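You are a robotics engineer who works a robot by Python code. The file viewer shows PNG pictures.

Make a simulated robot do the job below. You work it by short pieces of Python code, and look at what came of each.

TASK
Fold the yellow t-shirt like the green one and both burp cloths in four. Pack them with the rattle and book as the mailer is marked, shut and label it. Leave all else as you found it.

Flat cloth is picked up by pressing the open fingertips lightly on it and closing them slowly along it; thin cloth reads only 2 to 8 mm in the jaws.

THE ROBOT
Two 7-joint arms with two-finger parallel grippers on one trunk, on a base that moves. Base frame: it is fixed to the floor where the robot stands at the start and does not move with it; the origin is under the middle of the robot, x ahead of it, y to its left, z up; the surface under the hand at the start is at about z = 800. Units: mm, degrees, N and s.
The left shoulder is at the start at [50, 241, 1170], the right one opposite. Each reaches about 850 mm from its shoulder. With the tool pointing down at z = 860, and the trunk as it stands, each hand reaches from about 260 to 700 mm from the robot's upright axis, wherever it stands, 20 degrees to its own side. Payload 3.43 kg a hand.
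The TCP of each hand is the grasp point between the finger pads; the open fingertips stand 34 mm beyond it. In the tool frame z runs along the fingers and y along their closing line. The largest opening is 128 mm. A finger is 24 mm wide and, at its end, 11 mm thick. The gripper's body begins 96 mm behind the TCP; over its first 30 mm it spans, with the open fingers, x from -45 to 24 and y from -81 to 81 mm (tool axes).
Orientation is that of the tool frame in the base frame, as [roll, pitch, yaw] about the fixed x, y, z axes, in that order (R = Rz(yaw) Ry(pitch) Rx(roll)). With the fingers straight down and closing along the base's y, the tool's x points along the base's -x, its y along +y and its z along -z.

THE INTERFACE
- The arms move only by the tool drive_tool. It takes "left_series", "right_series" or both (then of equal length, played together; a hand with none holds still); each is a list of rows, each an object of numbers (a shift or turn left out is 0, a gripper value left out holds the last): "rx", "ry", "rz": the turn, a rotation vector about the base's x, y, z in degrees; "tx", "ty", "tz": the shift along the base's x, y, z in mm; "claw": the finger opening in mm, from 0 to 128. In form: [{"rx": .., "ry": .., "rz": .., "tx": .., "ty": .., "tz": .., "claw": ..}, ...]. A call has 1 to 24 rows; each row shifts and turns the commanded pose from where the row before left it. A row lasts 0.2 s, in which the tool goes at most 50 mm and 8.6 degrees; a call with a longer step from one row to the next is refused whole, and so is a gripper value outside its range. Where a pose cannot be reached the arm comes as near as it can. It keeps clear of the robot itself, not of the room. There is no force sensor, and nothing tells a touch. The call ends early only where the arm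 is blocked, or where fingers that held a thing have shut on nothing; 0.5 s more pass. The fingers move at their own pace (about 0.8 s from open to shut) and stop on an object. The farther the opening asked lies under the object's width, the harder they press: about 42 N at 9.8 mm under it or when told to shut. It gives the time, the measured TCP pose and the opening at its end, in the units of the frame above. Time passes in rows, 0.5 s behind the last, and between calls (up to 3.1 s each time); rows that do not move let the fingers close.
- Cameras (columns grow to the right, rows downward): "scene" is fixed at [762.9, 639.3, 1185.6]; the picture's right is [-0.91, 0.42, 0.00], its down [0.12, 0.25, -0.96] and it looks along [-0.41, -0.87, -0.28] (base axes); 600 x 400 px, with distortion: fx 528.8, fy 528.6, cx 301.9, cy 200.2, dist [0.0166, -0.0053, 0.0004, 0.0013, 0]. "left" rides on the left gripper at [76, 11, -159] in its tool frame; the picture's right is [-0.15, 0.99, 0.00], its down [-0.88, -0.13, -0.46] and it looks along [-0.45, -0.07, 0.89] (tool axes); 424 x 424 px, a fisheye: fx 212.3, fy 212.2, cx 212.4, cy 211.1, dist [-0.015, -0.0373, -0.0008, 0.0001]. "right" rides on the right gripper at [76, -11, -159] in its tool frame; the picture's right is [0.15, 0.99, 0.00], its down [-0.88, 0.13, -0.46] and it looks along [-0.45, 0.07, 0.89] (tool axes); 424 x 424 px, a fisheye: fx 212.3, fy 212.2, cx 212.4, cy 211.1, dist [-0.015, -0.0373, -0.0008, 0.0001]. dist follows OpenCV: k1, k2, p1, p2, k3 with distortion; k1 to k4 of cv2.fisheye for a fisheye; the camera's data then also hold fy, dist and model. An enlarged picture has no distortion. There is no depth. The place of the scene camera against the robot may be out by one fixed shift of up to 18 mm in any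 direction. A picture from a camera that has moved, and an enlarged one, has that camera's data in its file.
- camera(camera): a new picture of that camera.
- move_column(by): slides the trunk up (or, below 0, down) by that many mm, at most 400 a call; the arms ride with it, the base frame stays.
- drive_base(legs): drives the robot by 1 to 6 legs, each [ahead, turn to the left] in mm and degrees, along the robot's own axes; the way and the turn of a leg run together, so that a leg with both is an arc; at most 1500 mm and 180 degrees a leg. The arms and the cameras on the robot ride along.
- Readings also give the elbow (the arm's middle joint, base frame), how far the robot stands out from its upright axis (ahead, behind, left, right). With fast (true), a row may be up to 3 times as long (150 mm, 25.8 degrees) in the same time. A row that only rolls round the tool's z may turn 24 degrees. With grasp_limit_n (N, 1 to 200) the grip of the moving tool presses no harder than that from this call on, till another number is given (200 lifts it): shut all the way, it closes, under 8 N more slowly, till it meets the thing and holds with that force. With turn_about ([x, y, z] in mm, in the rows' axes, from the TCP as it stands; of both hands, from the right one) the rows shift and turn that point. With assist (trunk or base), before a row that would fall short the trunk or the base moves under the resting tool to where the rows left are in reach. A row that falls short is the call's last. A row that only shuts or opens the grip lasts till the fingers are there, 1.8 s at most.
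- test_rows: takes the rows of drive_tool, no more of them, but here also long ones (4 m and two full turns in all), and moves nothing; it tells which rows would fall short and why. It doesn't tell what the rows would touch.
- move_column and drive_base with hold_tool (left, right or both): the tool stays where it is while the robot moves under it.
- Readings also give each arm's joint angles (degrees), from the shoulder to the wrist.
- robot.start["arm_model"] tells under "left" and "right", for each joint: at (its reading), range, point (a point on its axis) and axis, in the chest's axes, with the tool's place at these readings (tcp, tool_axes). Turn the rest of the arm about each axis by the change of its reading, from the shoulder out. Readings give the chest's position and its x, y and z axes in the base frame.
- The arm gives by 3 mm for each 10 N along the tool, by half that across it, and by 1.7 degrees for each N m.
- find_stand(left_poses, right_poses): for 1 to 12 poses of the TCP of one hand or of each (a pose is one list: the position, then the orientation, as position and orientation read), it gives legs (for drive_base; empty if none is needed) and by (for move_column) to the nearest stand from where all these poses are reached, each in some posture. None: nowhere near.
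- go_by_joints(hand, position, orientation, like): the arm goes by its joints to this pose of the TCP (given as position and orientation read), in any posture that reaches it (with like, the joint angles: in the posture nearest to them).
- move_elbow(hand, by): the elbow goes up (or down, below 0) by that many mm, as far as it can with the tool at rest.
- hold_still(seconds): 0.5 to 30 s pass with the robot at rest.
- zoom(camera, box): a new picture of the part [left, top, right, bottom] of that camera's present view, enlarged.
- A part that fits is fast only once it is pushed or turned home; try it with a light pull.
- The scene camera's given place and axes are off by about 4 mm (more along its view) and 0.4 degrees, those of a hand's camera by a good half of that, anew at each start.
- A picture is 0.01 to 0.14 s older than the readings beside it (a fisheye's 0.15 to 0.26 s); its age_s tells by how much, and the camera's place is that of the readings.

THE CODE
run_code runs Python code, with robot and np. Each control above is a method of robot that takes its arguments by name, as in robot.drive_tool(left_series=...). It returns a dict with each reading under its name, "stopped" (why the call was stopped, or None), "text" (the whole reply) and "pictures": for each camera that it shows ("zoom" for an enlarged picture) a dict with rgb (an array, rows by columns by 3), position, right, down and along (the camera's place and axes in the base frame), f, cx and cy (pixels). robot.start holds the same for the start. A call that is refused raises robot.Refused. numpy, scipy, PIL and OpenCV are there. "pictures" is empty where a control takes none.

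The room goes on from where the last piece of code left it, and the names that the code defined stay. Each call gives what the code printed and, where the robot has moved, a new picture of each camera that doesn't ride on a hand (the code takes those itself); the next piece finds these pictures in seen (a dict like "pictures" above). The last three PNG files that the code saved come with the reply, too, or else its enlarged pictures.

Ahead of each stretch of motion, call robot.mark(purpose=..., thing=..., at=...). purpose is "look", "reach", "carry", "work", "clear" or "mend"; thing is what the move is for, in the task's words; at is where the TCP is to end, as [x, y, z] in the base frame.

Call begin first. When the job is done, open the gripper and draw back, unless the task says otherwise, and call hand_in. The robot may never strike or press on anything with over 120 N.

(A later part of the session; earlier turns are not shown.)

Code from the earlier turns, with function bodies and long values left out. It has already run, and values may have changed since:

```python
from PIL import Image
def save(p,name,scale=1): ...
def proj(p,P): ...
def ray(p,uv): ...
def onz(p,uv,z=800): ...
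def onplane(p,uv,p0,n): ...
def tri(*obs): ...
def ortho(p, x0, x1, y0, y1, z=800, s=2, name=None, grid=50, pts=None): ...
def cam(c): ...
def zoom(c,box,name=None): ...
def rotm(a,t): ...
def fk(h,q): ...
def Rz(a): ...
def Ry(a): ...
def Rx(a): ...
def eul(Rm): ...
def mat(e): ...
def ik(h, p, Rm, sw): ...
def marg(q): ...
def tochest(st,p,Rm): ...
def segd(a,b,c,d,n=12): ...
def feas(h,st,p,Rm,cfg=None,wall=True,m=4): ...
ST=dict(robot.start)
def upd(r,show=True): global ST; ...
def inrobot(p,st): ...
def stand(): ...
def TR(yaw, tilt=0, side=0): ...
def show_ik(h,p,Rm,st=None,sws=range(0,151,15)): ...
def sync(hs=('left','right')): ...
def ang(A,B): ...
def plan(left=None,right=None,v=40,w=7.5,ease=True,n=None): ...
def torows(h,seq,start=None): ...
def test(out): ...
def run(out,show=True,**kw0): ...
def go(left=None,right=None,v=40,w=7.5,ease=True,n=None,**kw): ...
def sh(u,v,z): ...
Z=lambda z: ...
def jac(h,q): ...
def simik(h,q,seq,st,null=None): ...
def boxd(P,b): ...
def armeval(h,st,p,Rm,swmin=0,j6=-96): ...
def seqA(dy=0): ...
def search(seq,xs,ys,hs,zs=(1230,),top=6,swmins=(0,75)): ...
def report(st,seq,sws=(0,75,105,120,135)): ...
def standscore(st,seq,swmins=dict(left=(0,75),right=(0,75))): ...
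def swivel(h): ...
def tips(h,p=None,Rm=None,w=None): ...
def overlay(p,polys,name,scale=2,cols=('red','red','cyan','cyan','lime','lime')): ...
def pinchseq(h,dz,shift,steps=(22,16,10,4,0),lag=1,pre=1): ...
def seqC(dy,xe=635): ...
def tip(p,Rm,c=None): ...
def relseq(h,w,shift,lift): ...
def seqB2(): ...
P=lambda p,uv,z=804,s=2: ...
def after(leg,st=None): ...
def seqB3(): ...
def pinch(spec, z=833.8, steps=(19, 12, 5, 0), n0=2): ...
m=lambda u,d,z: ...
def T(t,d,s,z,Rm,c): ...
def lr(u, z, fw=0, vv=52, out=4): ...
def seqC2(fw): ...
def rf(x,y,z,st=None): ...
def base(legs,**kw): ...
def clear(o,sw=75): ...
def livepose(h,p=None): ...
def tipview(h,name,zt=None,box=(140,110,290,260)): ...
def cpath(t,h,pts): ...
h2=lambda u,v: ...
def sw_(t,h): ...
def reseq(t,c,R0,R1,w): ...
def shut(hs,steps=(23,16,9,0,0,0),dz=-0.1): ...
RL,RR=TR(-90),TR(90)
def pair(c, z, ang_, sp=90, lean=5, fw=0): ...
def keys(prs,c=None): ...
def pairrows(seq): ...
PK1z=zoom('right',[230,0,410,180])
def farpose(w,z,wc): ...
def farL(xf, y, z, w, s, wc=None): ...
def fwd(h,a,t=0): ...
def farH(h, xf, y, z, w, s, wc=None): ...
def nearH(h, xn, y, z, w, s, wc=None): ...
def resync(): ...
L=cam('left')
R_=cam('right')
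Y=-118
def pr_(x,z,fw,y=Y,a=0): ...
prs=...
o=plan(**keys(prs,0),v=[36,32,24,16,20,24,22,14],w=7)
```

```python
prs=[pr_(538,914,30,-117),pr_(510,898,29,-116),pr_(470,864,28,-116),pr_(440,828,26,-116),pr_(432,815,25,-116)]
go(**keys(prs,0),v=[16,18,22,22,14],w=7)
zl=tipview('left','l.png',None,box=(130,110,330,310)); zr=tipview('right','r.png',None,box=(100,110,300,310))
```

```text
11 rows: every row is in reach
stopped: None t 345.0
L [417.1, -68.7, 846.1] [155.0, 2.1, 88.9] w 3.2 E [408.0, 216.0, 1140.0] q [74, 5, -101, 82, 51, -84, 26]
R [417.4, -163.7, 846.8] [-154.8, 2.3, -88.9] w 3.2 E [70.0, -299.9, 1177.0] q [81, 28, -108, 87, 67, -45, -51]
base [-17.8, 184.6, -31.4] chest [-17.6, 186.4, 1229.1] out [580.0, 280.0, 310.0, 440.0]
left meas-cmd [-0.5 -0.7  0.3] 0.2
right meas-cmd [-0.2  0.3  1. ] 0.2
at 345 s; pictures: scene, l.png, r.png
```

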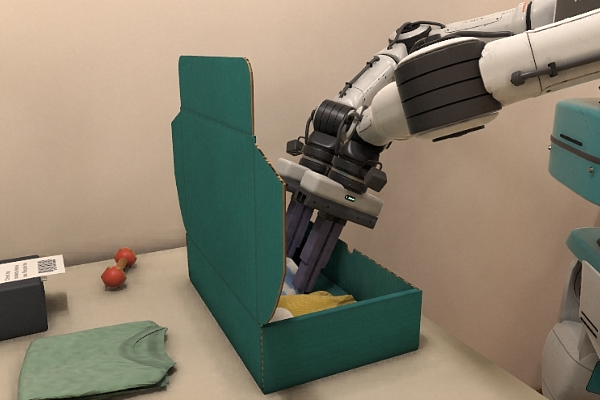

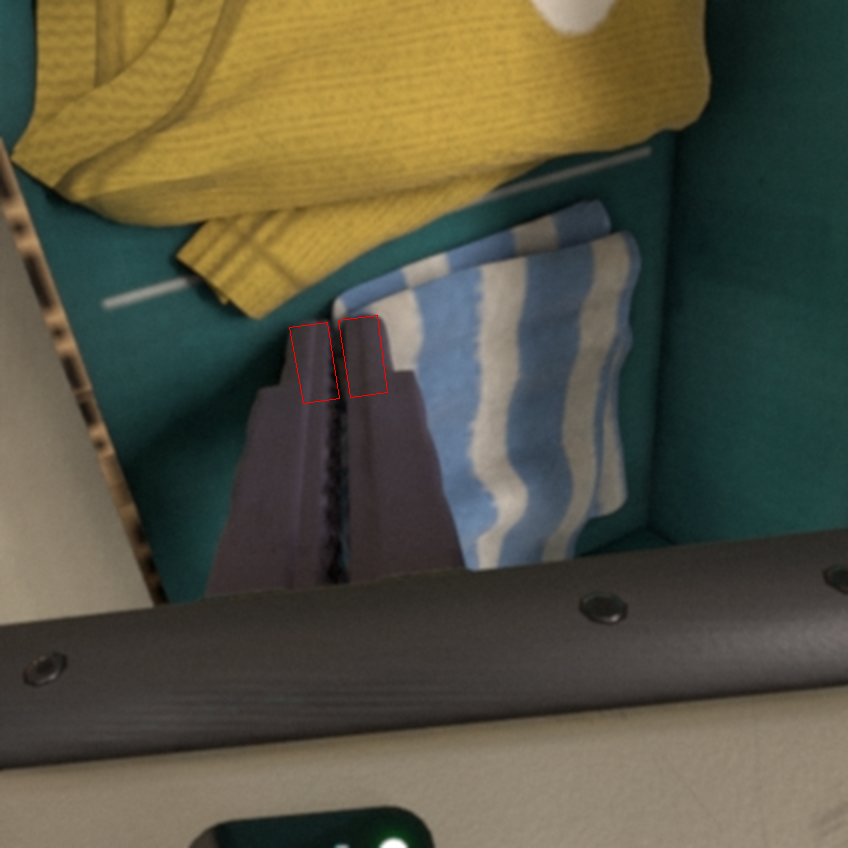

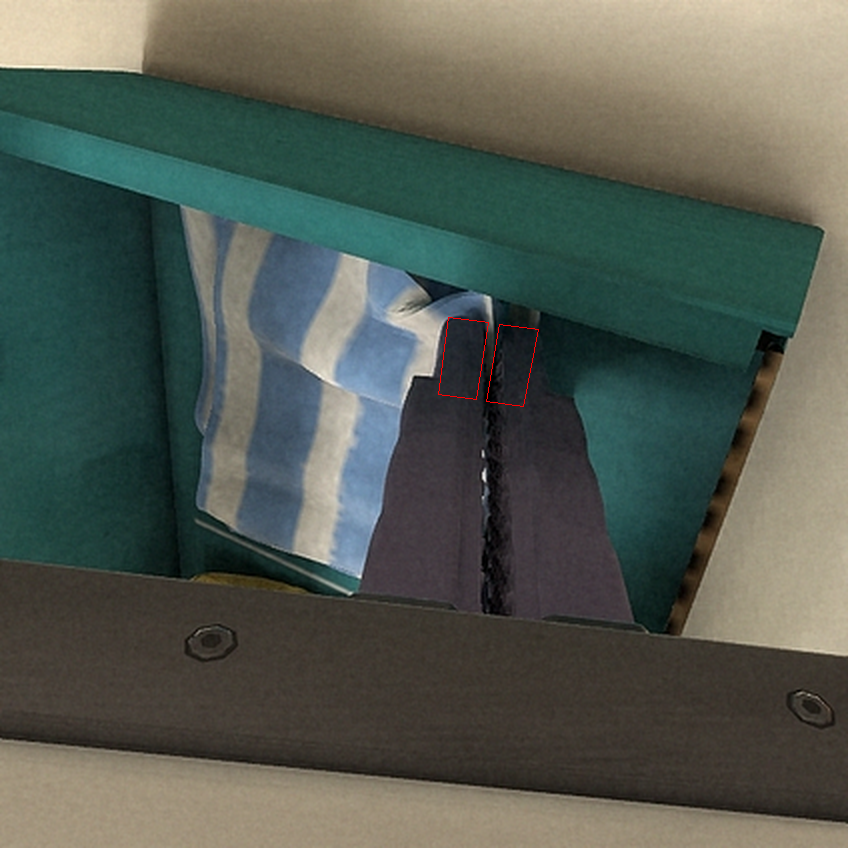

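```python
robot.mark(purpose='clear',thing='blue burp cloth',at=[400,-80,980])
o=pairrows([(pr_(432,815,24.5,-116),9),(pr_(432,815.5,24,-116),18),(pr_(431,818,23.5,-116),22),(pr_(425,828,23,-116),22)])
run(o,show=False)
prs=[pr_(417,850,22,-116),pr_(412,905,18,-112,-6),pair((400,-80),955,-38,120,1,15)]
o=plan(**keys(prs,22),v=[20,35,35],w=8)
clear(o); clear(o,100)
if test(o): run(o)
L=cam('left'); R_=cam('right'); ortho(L,330,620,-250,170,815,2,'a.png'); ortho(R_,330,620,-250,170,815,2,'b.png')
```

```text
left [104, 101, 99, 99, 101, 97, 101, 103] flap
right [48, 43, 41, 42, 44, 47, 51, 50] rwall
left [103, 102, 104, 110, 116, 119, 118, 115] lid
right [36, 33, 33, 35, 38, 42, 47, 49] rwall
8 rows: every row is in reach
stopped: None t 348.4
L [430.5, -27.0, 988.2] [165.1, 1.2, 51.4] w 22.4 E [456.0, 307.0, 1214.0] q [87, 24, -89, 100, 74, -84, -21]
R [356.0, -122.6, 987.8] [-164.7, 0.8, -127.6] w 22.1 E [88.0, -288.0, 1271.0] q [99, 24, -103, 104, 81, -77, -2]
base [-17.9, 184.6, -31.4] chest [-17.5, 186.2, 1228.3] out [530.0, 280.0, 400.0, 410.0]
left meas-cmd [ 0.1 -0.2  0.4] 0.4
right meas-cmd [ 0.2 -0.3 -0. ] 0.4
at 348 s; pictures: scene, a.png, b.png
```

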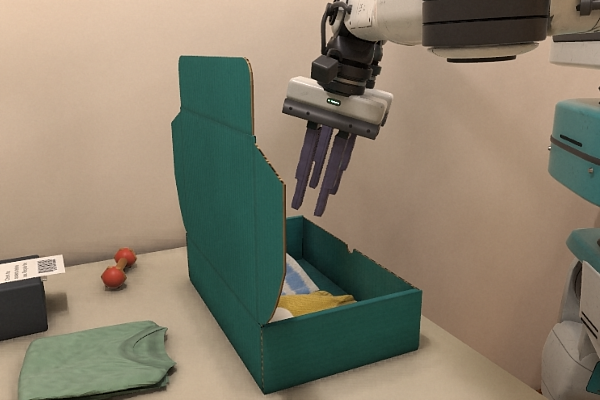

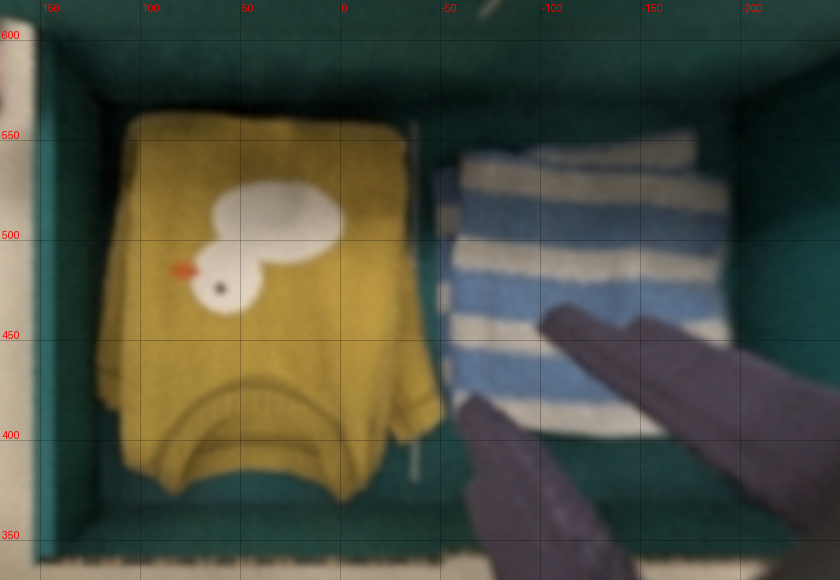

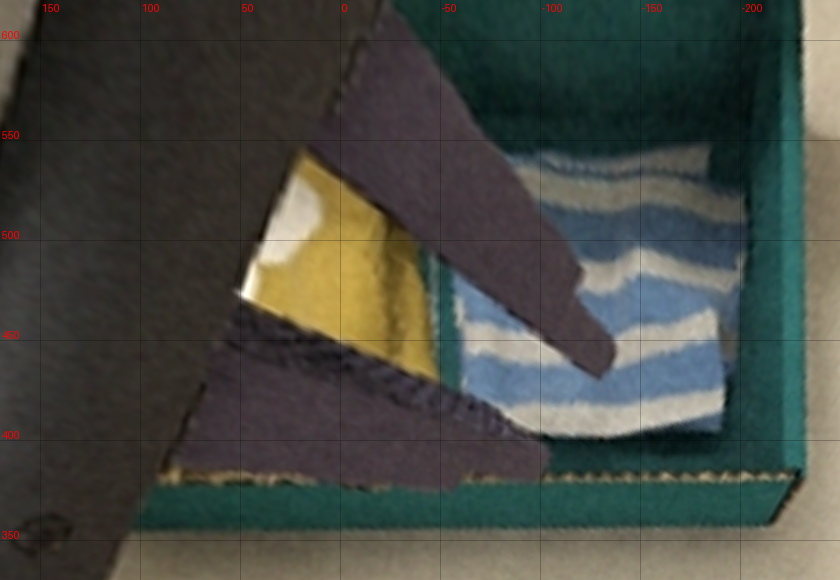

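```python
robot.mark(purpose='reach',thing='pink burp cloth',at=[470,265,988])
r=base([[0,42]]); print(r['stopped'])
L=cam('left'); R_=cam('right'); save(L,'l.png',2); save(R_,'r.png',2)
```

```text
stopped: None t 351.0
L [459.7, 322.8, 987.8] [164.9, 1.1, 93.1] w 22.4 E [258.0, 589.0, 1213.0] q [87, 24, -89, 100, 74, -84, -20]
R [466.6, 201.9, 988.2] [-164.8, 0.8, -86.1] w 22.1 E [376.0, -100.0, 1271.0] q [99, 24, -103, 104, 81, -77, -2]
base [-17.6, 186.7, 10.2] chest [-17.5, 186.6, 1228.3] out [530.0, 280.0, 400.0, 410.0]
None
at 351 s; pictures: scene, l.png, r.png
```

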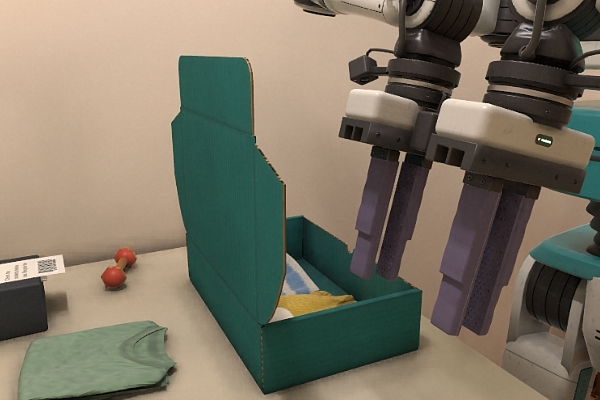

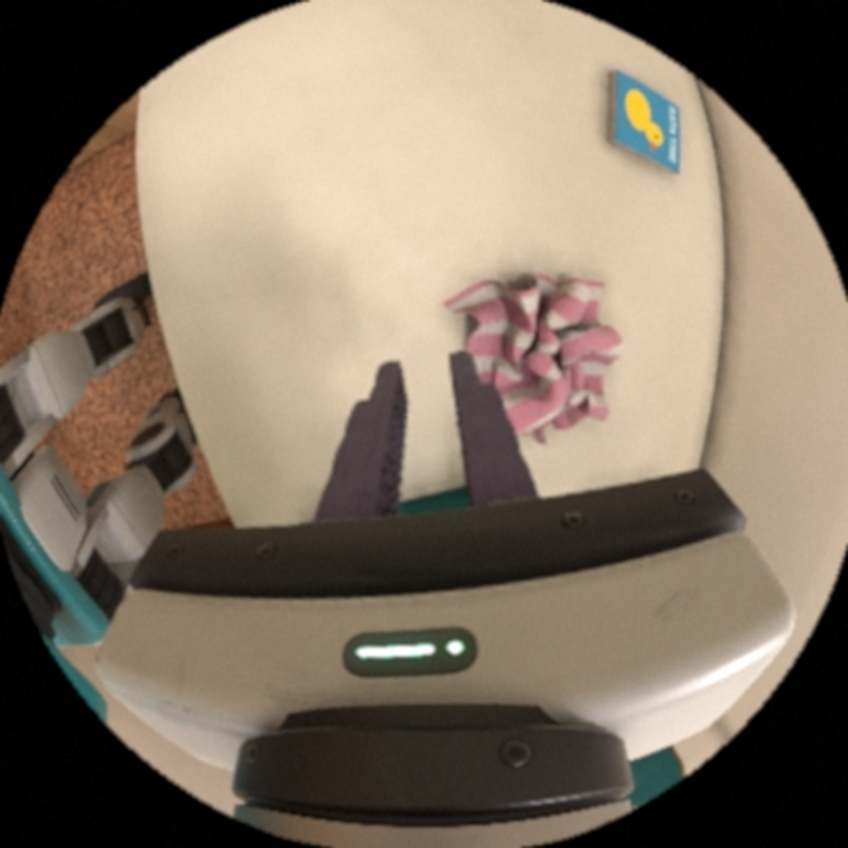

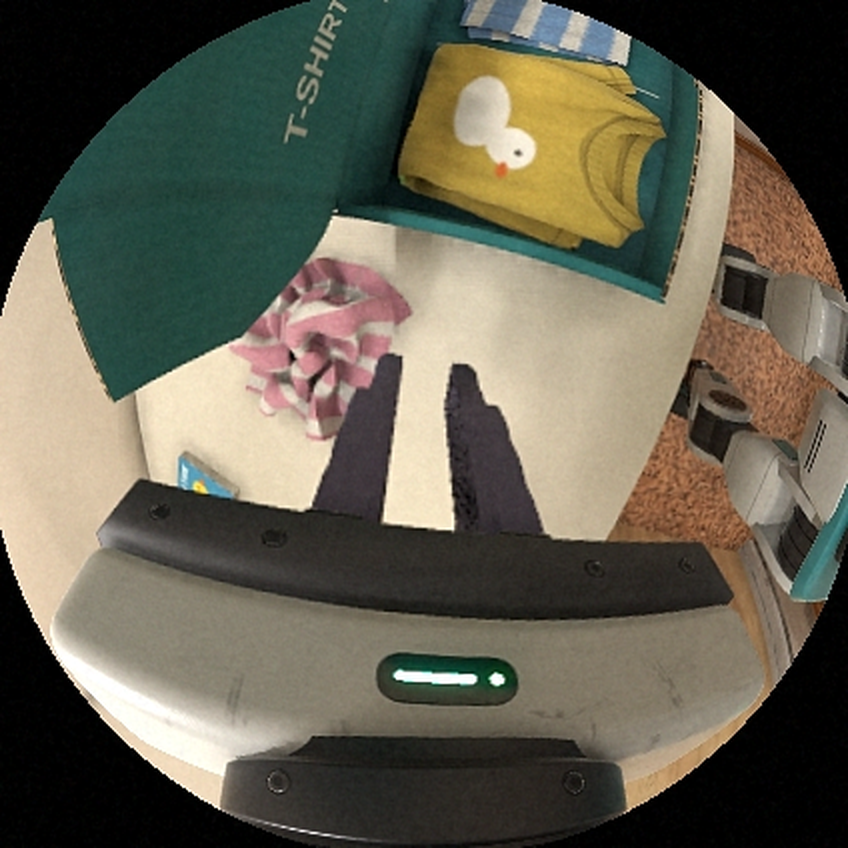

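```python
zl=zoom('left',[215,125,285,195]); zr=zoom('right',[150,120,220,190]); save(zl,'l.png',2); save(zr,'r.png',2)
ortho(L,490,760,150,400,803,3,'o.png')
```

```text
at 351 s; pictures: l.png, r.png, o.png
```

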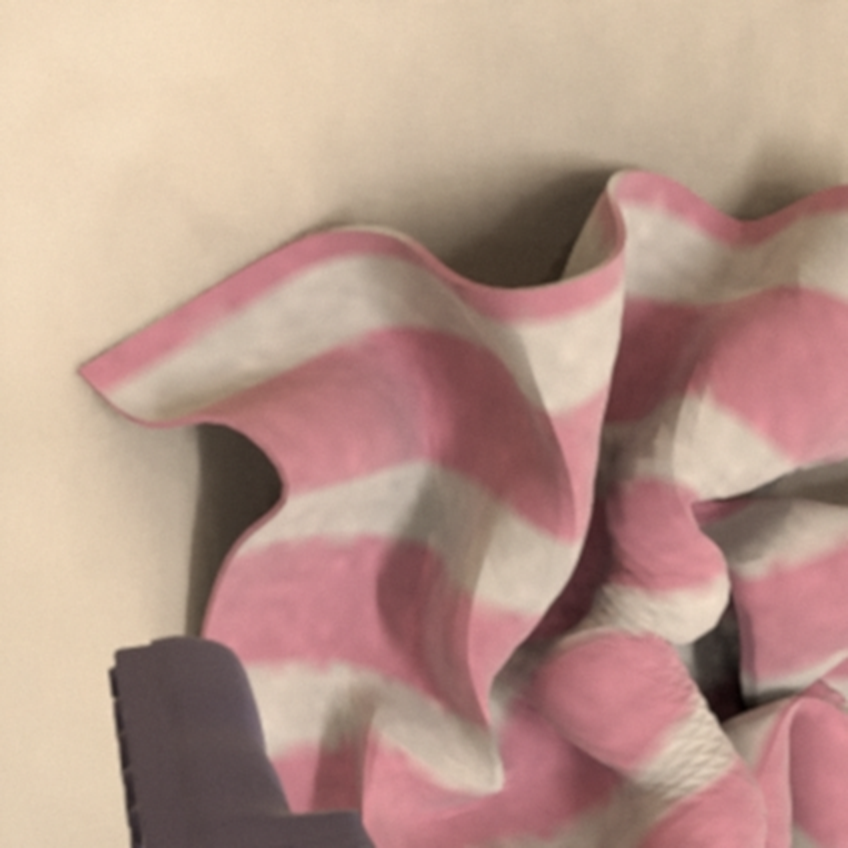

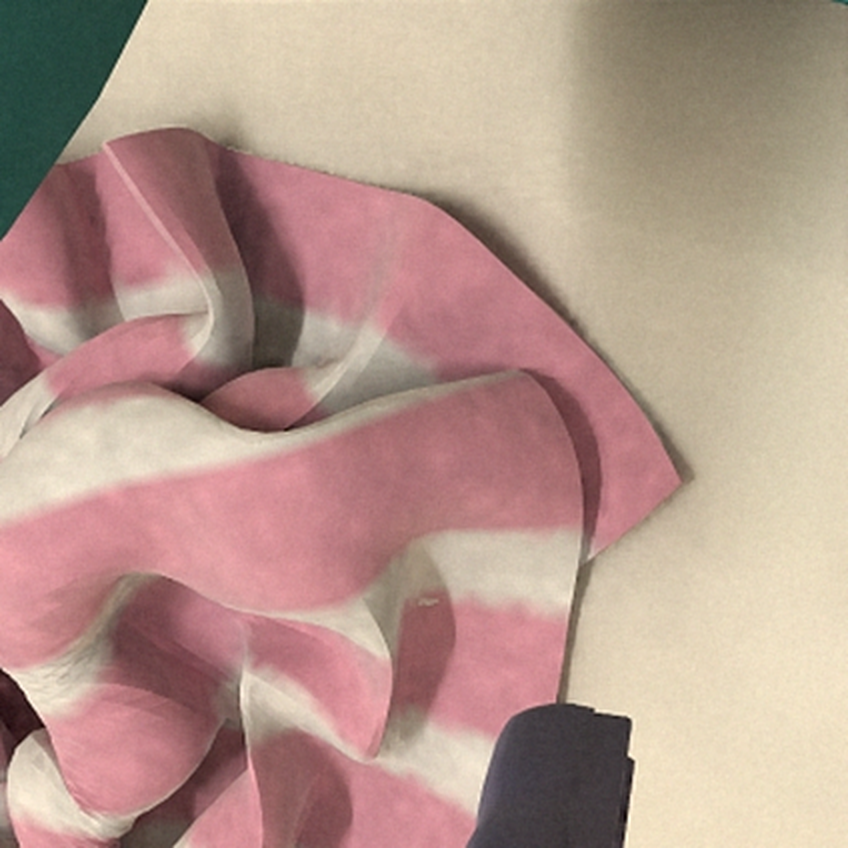

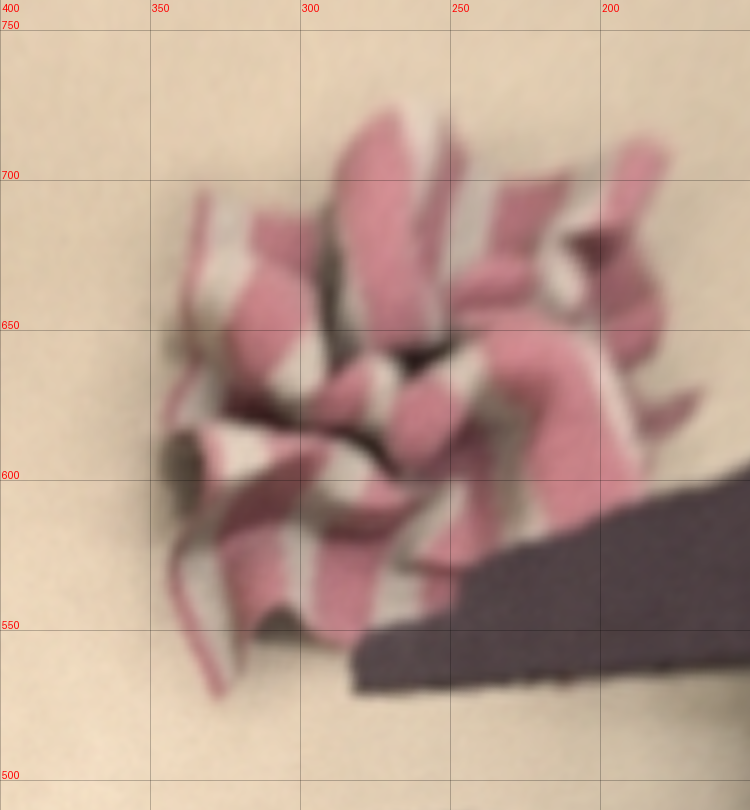

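```python
S=cam('scene')
print('flap upper outer',tri((S,(285,183)),(R_,h2(115,402))),'flap root top',tri((S,(255,144)),(R_,h2(52,220))))
print('L corner',P(zl,(80,371),802),'side',P(zl,(330,230),802),'R corner',P(zr,(683,483),802),P(zr,(592,555),802),P(zr,(420,197),806),'top edge',P(zr,(582,480),808))
print('arch',tri((zl,h2(285,490)),(PK1z,h2(90,660))))
```

```text
flap upper outer (array([ 573.1,  198.3, 1062.2]), array([2.3, 2.3])) flap root top (array([ 576.8,  125. , 1088. ]), array([1.2, 1.2]))
L corner [527.3 326.9 802. ] side [569.1 342.6 802. ] R corner [526.9 210.9 802. ] [539.3 226.1 802. ] [574.5 179.2 806. ] top edge [541.3 213.2 808. ]
arch (array([550.6, 311.9, 829.1]), array([1.3, 1.3]))
at 351 s; pictures: none, as the robot has not moved
```

```python
robot.mark(purpose='reach',thing='pink burp cloth',at=[537,266,836])
o=plan(left=[tip((520,346,880),fwd('left',6),0),tip((540,340,832),RL,0),tip((541,329,812),RL,0),tip((540,322,802),RL,0)],
       right=[tip((520,208,880),fwd('right',20),0),tip((540,211,835),fwd('right',20),0),tip((542,211,815),fwd('right',20),0),tip((542,211,805),fwd('right',20),0)],v=[36,26,16,10])
o['left'].append(tip((540,322,799.7),RL,0)); o['right'].append(tip((542,211,802.6),fwd('right',20),0))
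clear(o)
if test(o):
    run(o)
    zl=tipview('left','l.png',None,box=(160,130,290,260)); zr=tipview('right','r.png',None,box=(140,130,270,260))
```

```text
left [167, 146, 121, 98, 79, 68, 59, 53, 51, 51] flap
right [120, 113, 108, 92, 78, 72, 70, 70, 70, 70] flap
10 rows: every row is in reach
stopped: None t 353.2
L [539.7, 321.8, 835.5] [179.8, -0.1, 89.9] w 1.9 E [286.0, 467.0, 1140.0] q [74, 0, -91, 43, 79, -77, -56]
R [530.3, 211.2, 837.6] [-159.9, 0.1, -90.0] w 2.6 E [381.0, -53.0, 1185.0] q [83, 15, -112, 83, 64, -63, -1]
base [-17.6, 186.6, 10.2] chest [-18.3, 186.2, 1228.4] out [640.0, 280.0, 290.0, 370.0]
left meas-cmd [-0.3 -0.2  1.8] 0.2
right meas-cmd [-0.1  0.2  3.1] 0.1
at 353 s; pictures: scene, l.png, r.png
```

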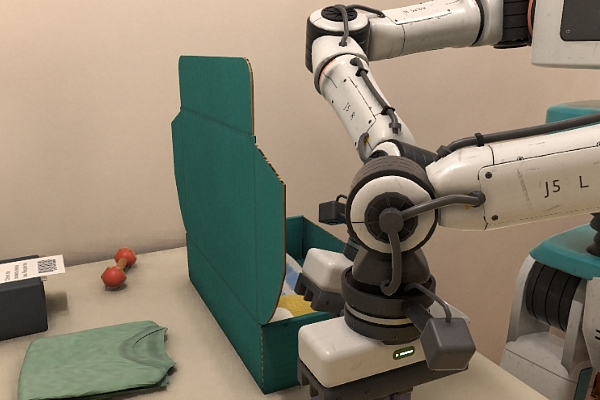

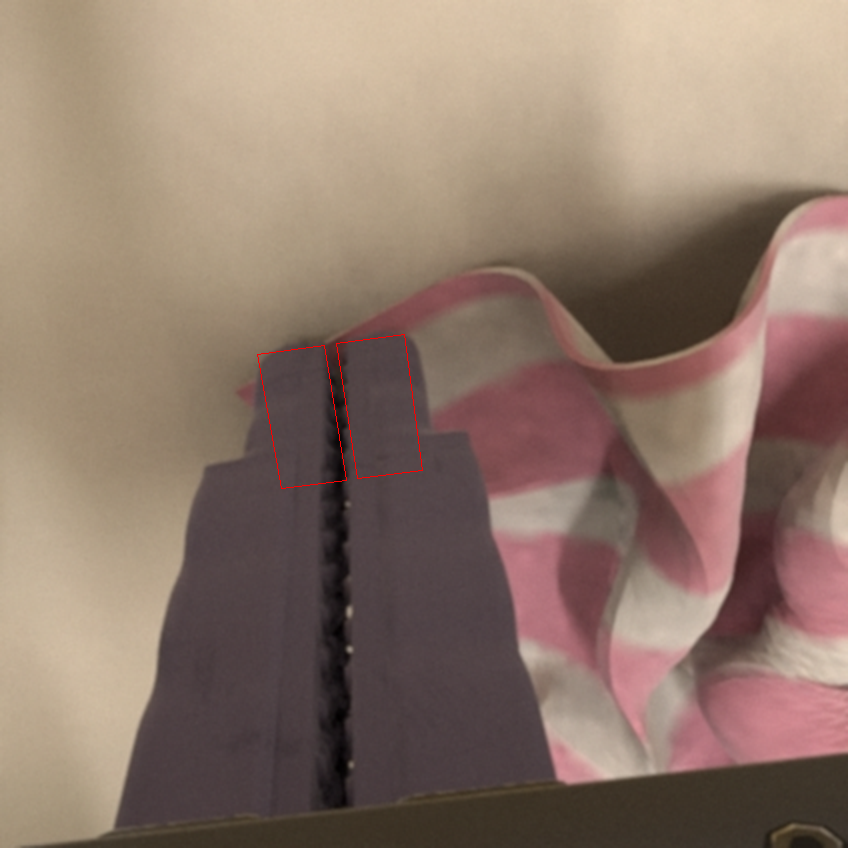

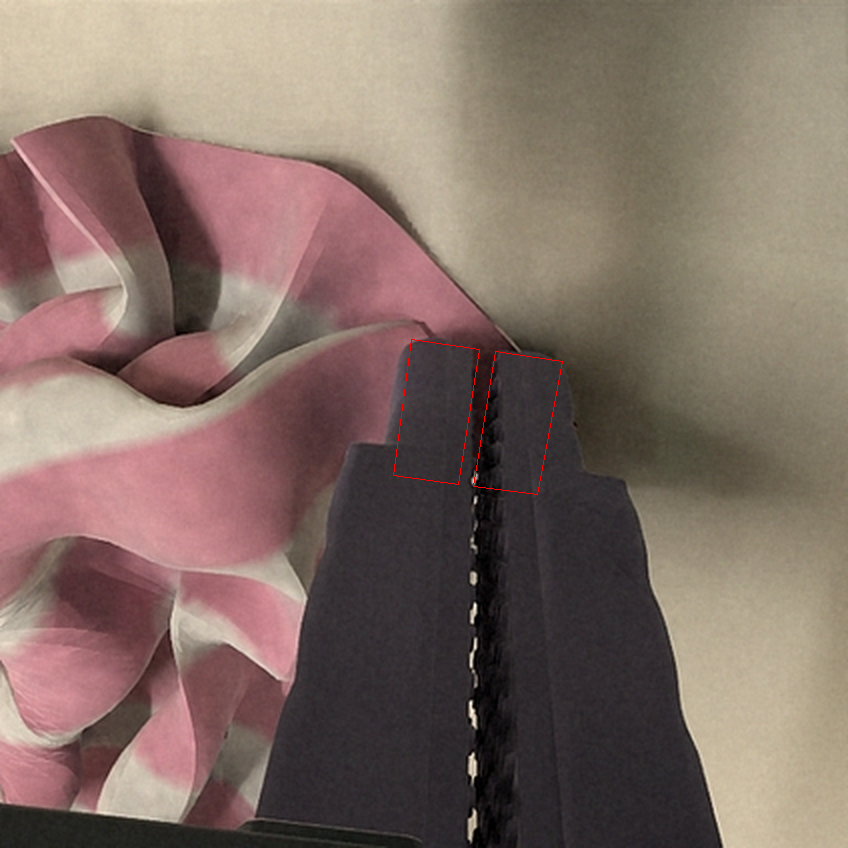

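```python
robot.mark(purpose='work',thing='pink burp cloth',at=[475,290,835])
o=plan(left=[tip((515,355,799.5),RL,0),tip((478,385,799.5),RL,0)],right=[tip((518,203,802.8),fwd('right',20),0),tip((480,200,802.8),fwd('right',20),0)],v=18)
if test(o):
    run(o)
    zl=tipview('left','l.png',None,box=(160,110,350,300)); zr=tipview('right','r.png',None,box=(80,110,270,300))
```

```text
6 rows: every row is in reach
stopped: None t 354.8
L [478.3, 383.7, 835.6] [179.5, 0.1, 89.9] w 1.9 E [254.0, 573.0, 1143.0] q [74, 21, -93, 73, 77, -77, -46]
R [469.3, 200.3, 837.5] [-159.5, 0.2, -89.9] w 2.2 E [380.0, -71.0, 1190.0] q [84, 18, -115, 98, 58, -67, 12]
base [-17.5, 186.6, 10.2] chest [-17.9, 186.2, 1228.3] out [590.0, 280.0, 400.0, 390.0]
left meas-cmd [ 0.3 -1.3  2.1] 0.5
right meas-cmd [0.9 0.3 2.8] 0.5
at 355 s; pictures: scene, l.png, r.png
```

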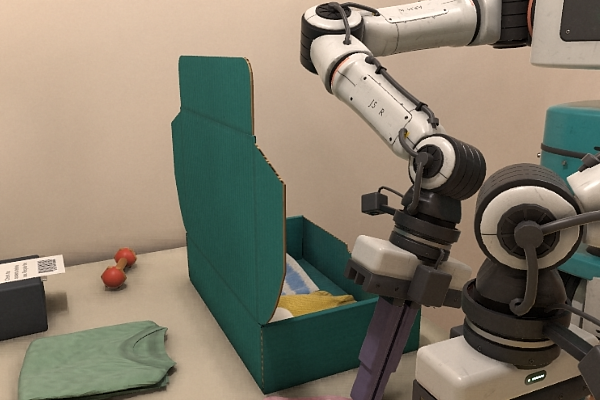

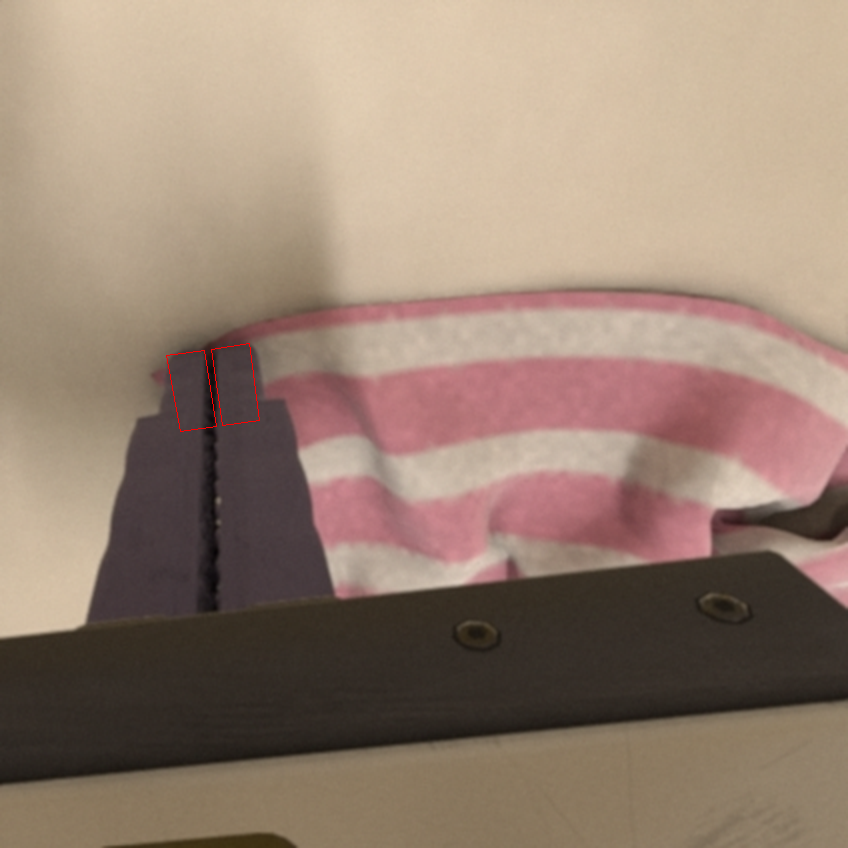

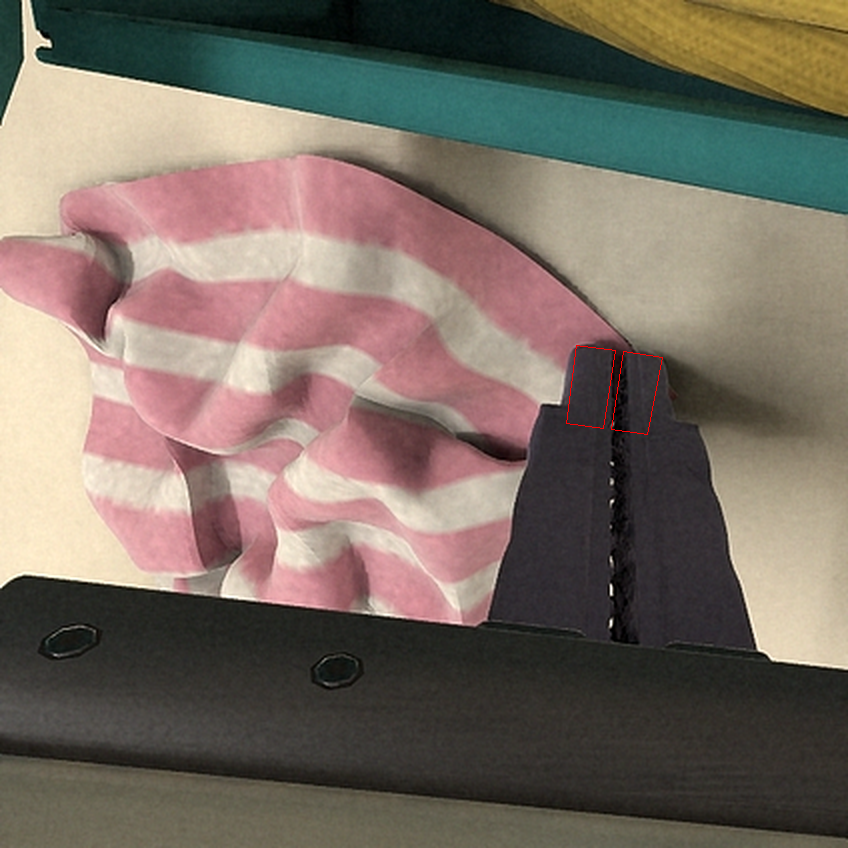

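```python
o=plan(left=[tip((452,425,799.5),TR(-98),0),tip((425,452,799.5),TR(-108),0)],right=[tip((455,197,802.8),Rz(10)@fwd('right',20),0),tip((428,197,802.8),Rz(22)@fwd('right',20),0)],v=18)
if test(o):
    run(o,show=False)
    robot.mark(purpose='reach',thing='pink burp cloth',at=[447,322,866])
    go(left=[tip((427,451,812),TR(-106),8),tip((447,445,832),TR(-95),44)],right=[tip((429,197,815),Rz(20)@fwd('right',17),8),tip((447,202,832),TR(95),44)],v=14,w=7)
    zl=tipview('left','l.png',802,box=(130,120,310,300)); zr=tipview('right','r.png',802,box=(120,120,300,300))
```

```text
6 rows: every row is in reach
6 rows: every row is in reach
stopped: None t 358.3
L [446.7, 444.5, 865.0] [-179.8, 0.0, 85.0] w 43.8 E [220.0, 631.0, 1163.0] q [77, 34, -93, 86, 80, -79, -52]
R [446.8, 201.6, 866.2] [-180.0, 0.1, -85.0] w 43.8 E [382.0, -72.0, 1210.0] q [88, 19, -110, 89, 88, -69, -14]
base [-17.6, 186.6, 10.2] chest [-17.4, 186.3, 1226.2] out [570.0, 280.0, 460.0, 390.0]
left meas-cmd [-0.3 -0.5 -1. ] 0.2
right meas-cmd [-0.2 -0.4  0.2] 0.1
at 358 s; pictures: scene, l.png, r.png
```

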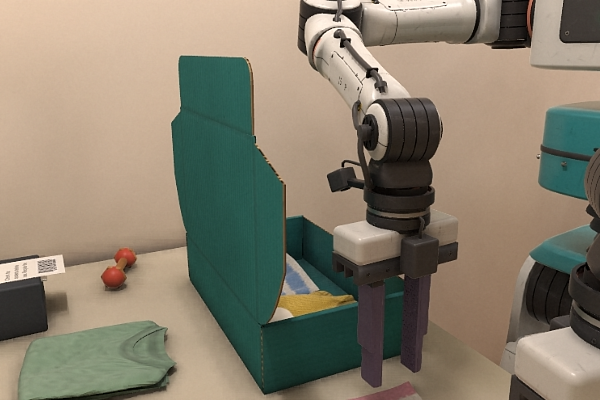

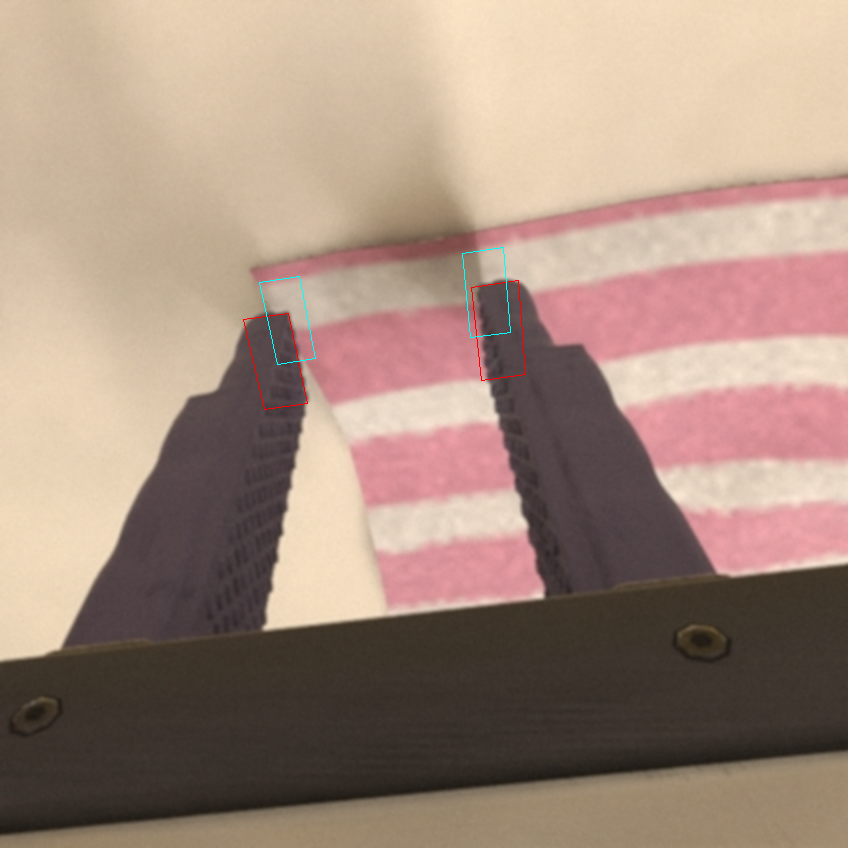

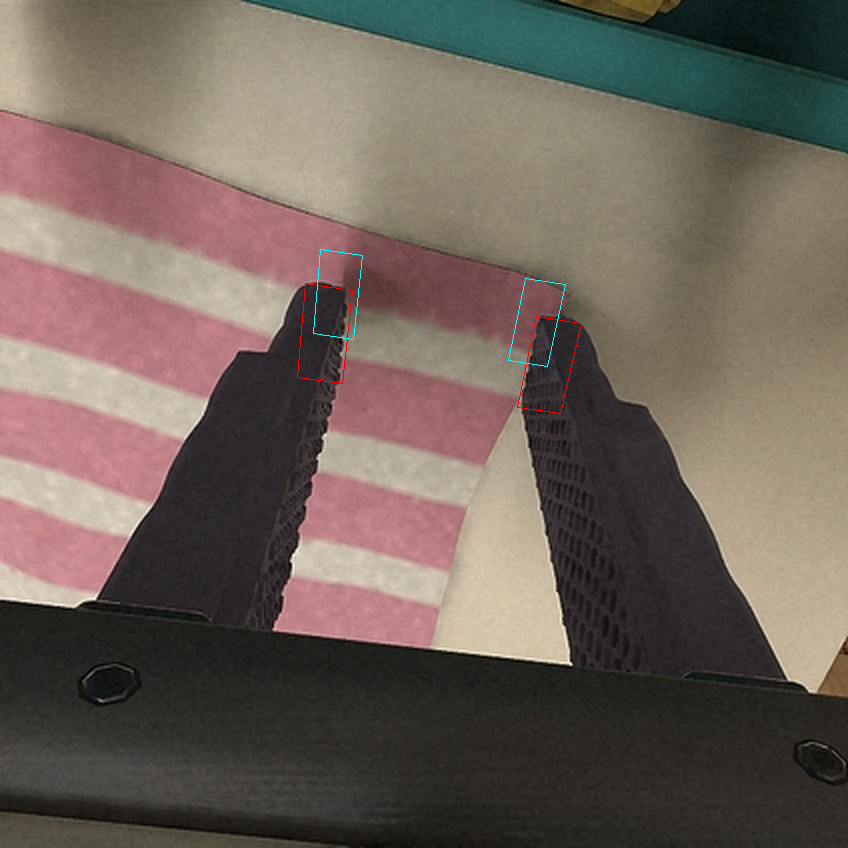

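```python
L=cam('left'); R_=cam('right'); ortho(L,380,760,130,520,802,2,'l.png'); ortho(R_,380,760,130,520,802,2,'r.png'); save(R_,'rr.png',2)
```

```text
at 358 s; pictures: l.png, r.png, rr.png
```

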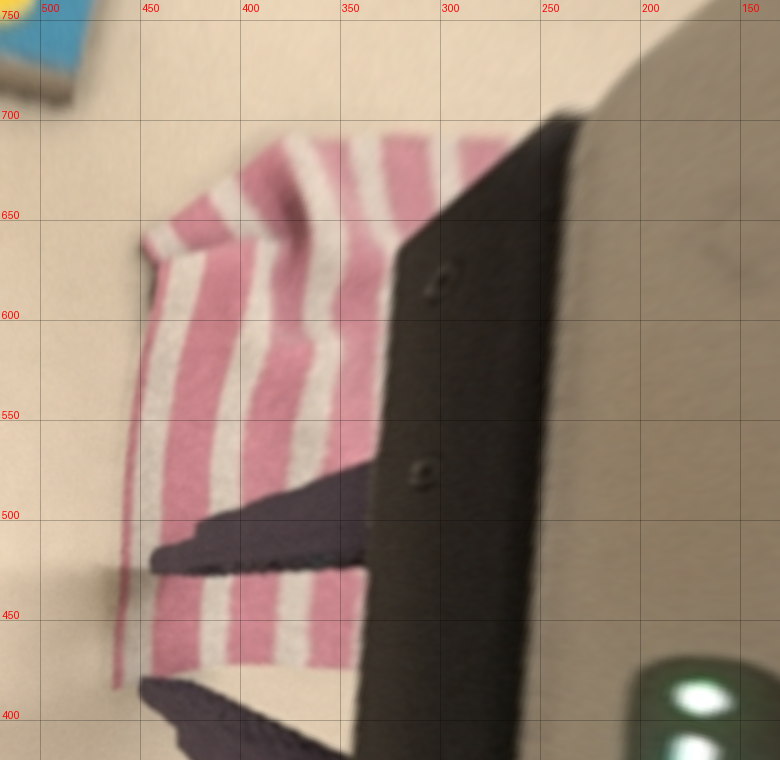

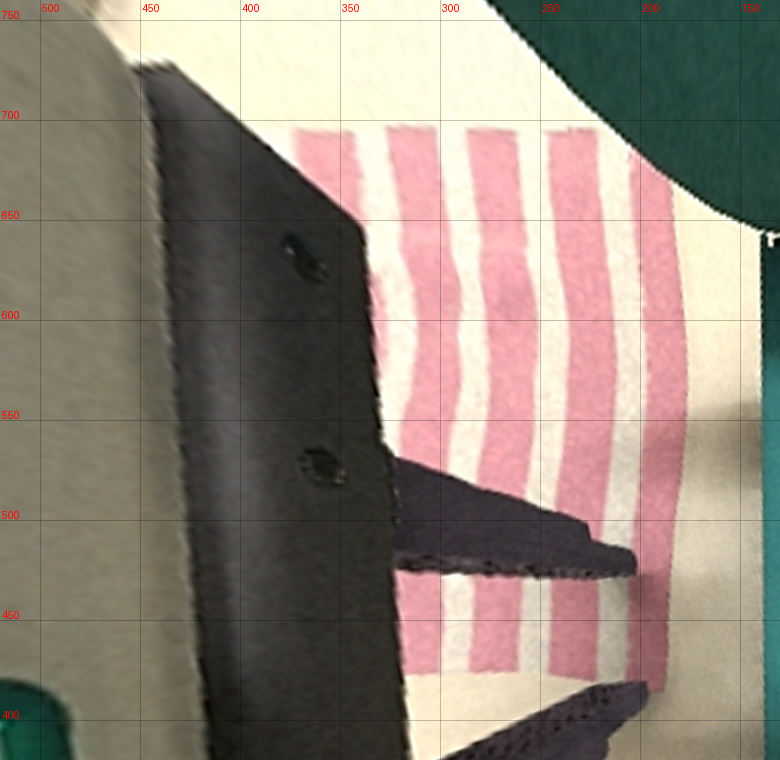

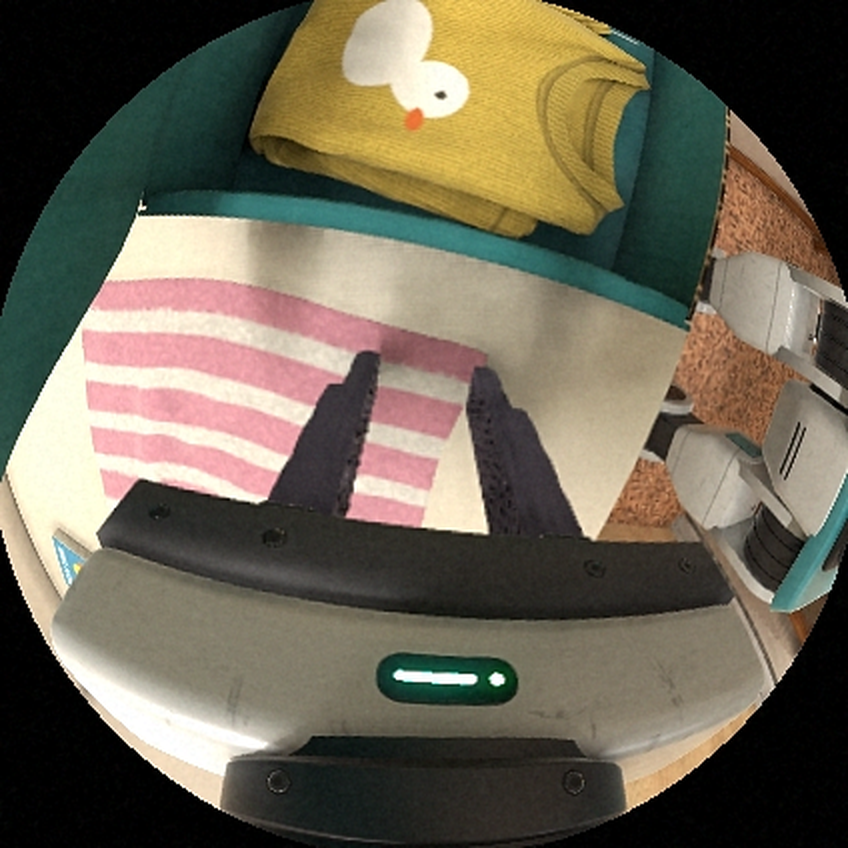

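```python
robot.mark(purpose='work',thing='pink burp cloth',at=[372,322,834])
o=plan(left=[tip((452,445,806),RL,44),tip((451,445,800),RL,44)],right=[tip((451,203,806),RR,44),tip((450,203,800),RR,44)],v=[18,8],ease=False)
o['left']+=[tip((x,445+dy,799.6),RL,44) for x,dy in[(443,0),(425,1),(402,2),(382,3),(372,3)]]
o['right']+=[tip((x,203,799.6),RR,44) for x in(442,424,401,381,371)]
if test(o):
    run(o,show=False)
    robot.mark(purpose='reach',thing='pink burp cloth',at=[476,320,868])
    go(left=[tip((375,447,822),RL,46),tip((430,440,845),RL,50),tip((474,435,836),RL,50)],right=[tip((374,203,822),RR,46),tip((430,203,845),RR,50),tip((474,203,836),RR,50)],v=[18,32,28])
    L=cam('left'); R_=cam('right'); ortho(L,310,660,130,520,802,2,'l.png'); ortho(R_,310,660,130,520,802,2,'r.png')
```

```text
8 rows: every row is in reach
6 rows: every row is in reach
stopped: None t 362.3
L [473.8, 435.2, 870.3] [180.0, -0.1, 90.0] w 50.9 E [237.0, 610.0, 1165.0] q [77, 29, -92, 78, 81, -79, -50]
R [474.0, 202.8, 870.2] [179.9, 0.1, -90.0] w 48.6 E [383.0, -65.0, 1208.0] q [87, 18, -109, 82, 90, -70, -15]
base [-17.5, 186.6, 10.2] chest [-17.4, 186.4, 1227.7] out [600.0, 280.0, 440.0, 390.0]
left meas-cmd [-0.2  0.2  0.3] 0.1
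right meas-cmd [ 0.  -0.2  0.2] 0.1
at 362 s; pictures: scene, l.png, r.png
```

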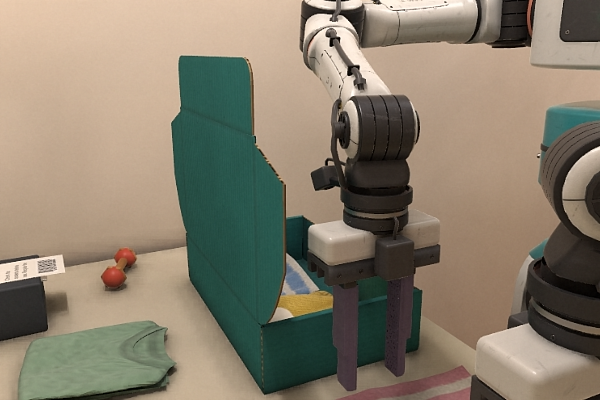

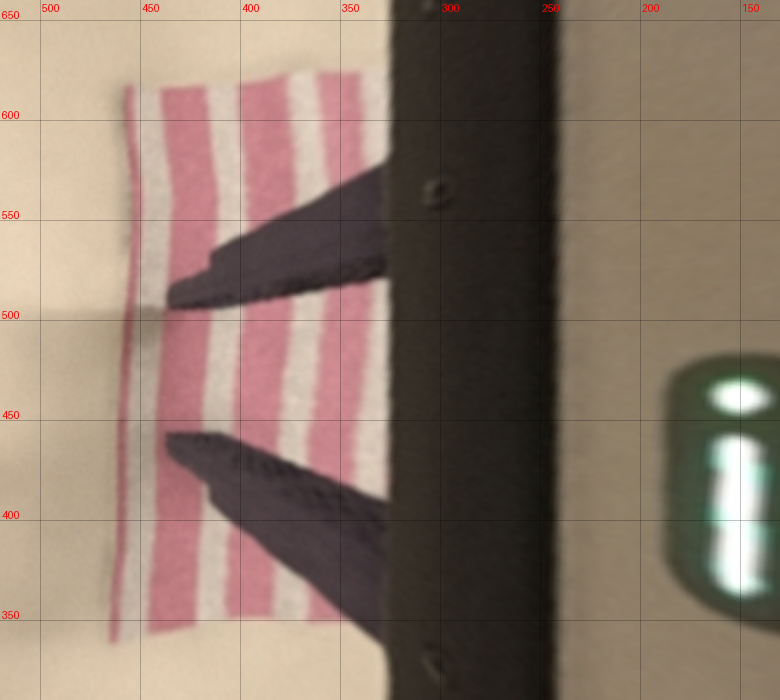

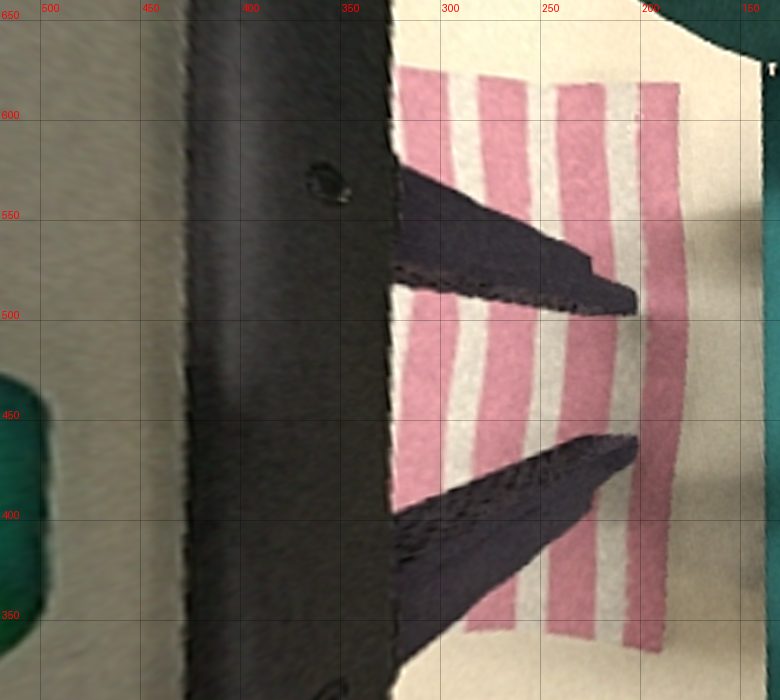

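```python
seq=[(815,50),(803,50),(799.6,50),(799.5,41),(799.5,32),(799.5,23),(799.5,14),(799.6,0),(799.7,0),(799.9,0),(800.5,0),(802,0),(803.5,0)]
o={'left':[tip((478,438,z),RL,c) for z,c in seq],'right':[tip((475.5,199,z),RR,c) for z,c in seq]}
r=run(o)
if r['stopped']: resync()
elif min(ST['left_width'],ST['right_width'])>2.1:
    robot.mark(purpose='work',thing='pink burp cloth',at=[485,319,975])
    go(left=[tip((479,438,860),RL,0),tip((488,438.5,940),RL,0)],right=[tip((478,199,860),RR,0),tip((488,198.5,940),RR,0)],v=[22,30])
S=cam('scene'); save(zoom('scene',[300,230,600,400]),'s.png',1.5)
zl=tipview('left','l.png',None,box=(160,120,270,230)); zr=tipview('right','r.png',None,box=(160,120,270,230))
```

```text
stopped: None t 366.9
L [477.7, 437.6, 837.1] [179.8, 0.1, 89.9] w 2.2 E [237.0, 603.0, 1148.0] q [74, 28, -93, 74, 79, -76, -52]
R [475.2, 199.4, 837.1] [-180.0, -0.2, -90.0] w 2.2 E [381.0, -61.0, 1187.0] q [84, 17, -110, 80, 88, -68, -16]
base [-17.5, 186.6, 10.2] chest [-17.5, 186.3, 1227.6] out [600.0, 280.0, 430.0, 380.0]
left meas-cmd [-0.3 -0.4 -0.4] 0.2
right meas-cmd [-0.3  0.4 -0.4] 0.2
7 rows: every row is in reach
stopped: None t 368.8
L [488.3, 438.6, 973.9] [-179.9, -0.1, 89.9] w 2.2 E [243.0, 612.0, 1213.0] q [87, 29, -88, 78, 87, -90, -51]
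R [487.5, 199.1, 974.2] [-180.0, -0.2, -90.0] w 2.2 E [381.0, -76.0, 1262.0] q [97, 20, -104, 84, 98, -80, -17]
base [-17.6, 186.6, 10.2] chest [-17.4, 186.4, 1228.2] out [610.0, 280.0, 440.0, 390.0]
left meas-cmd [ 0.3  0.1 -0.1] 0.2
right meas-cmd [-0.5  0.6  0.2] 0.2
at 370 s; pictures: scene, s.png, l.png, r.png
```

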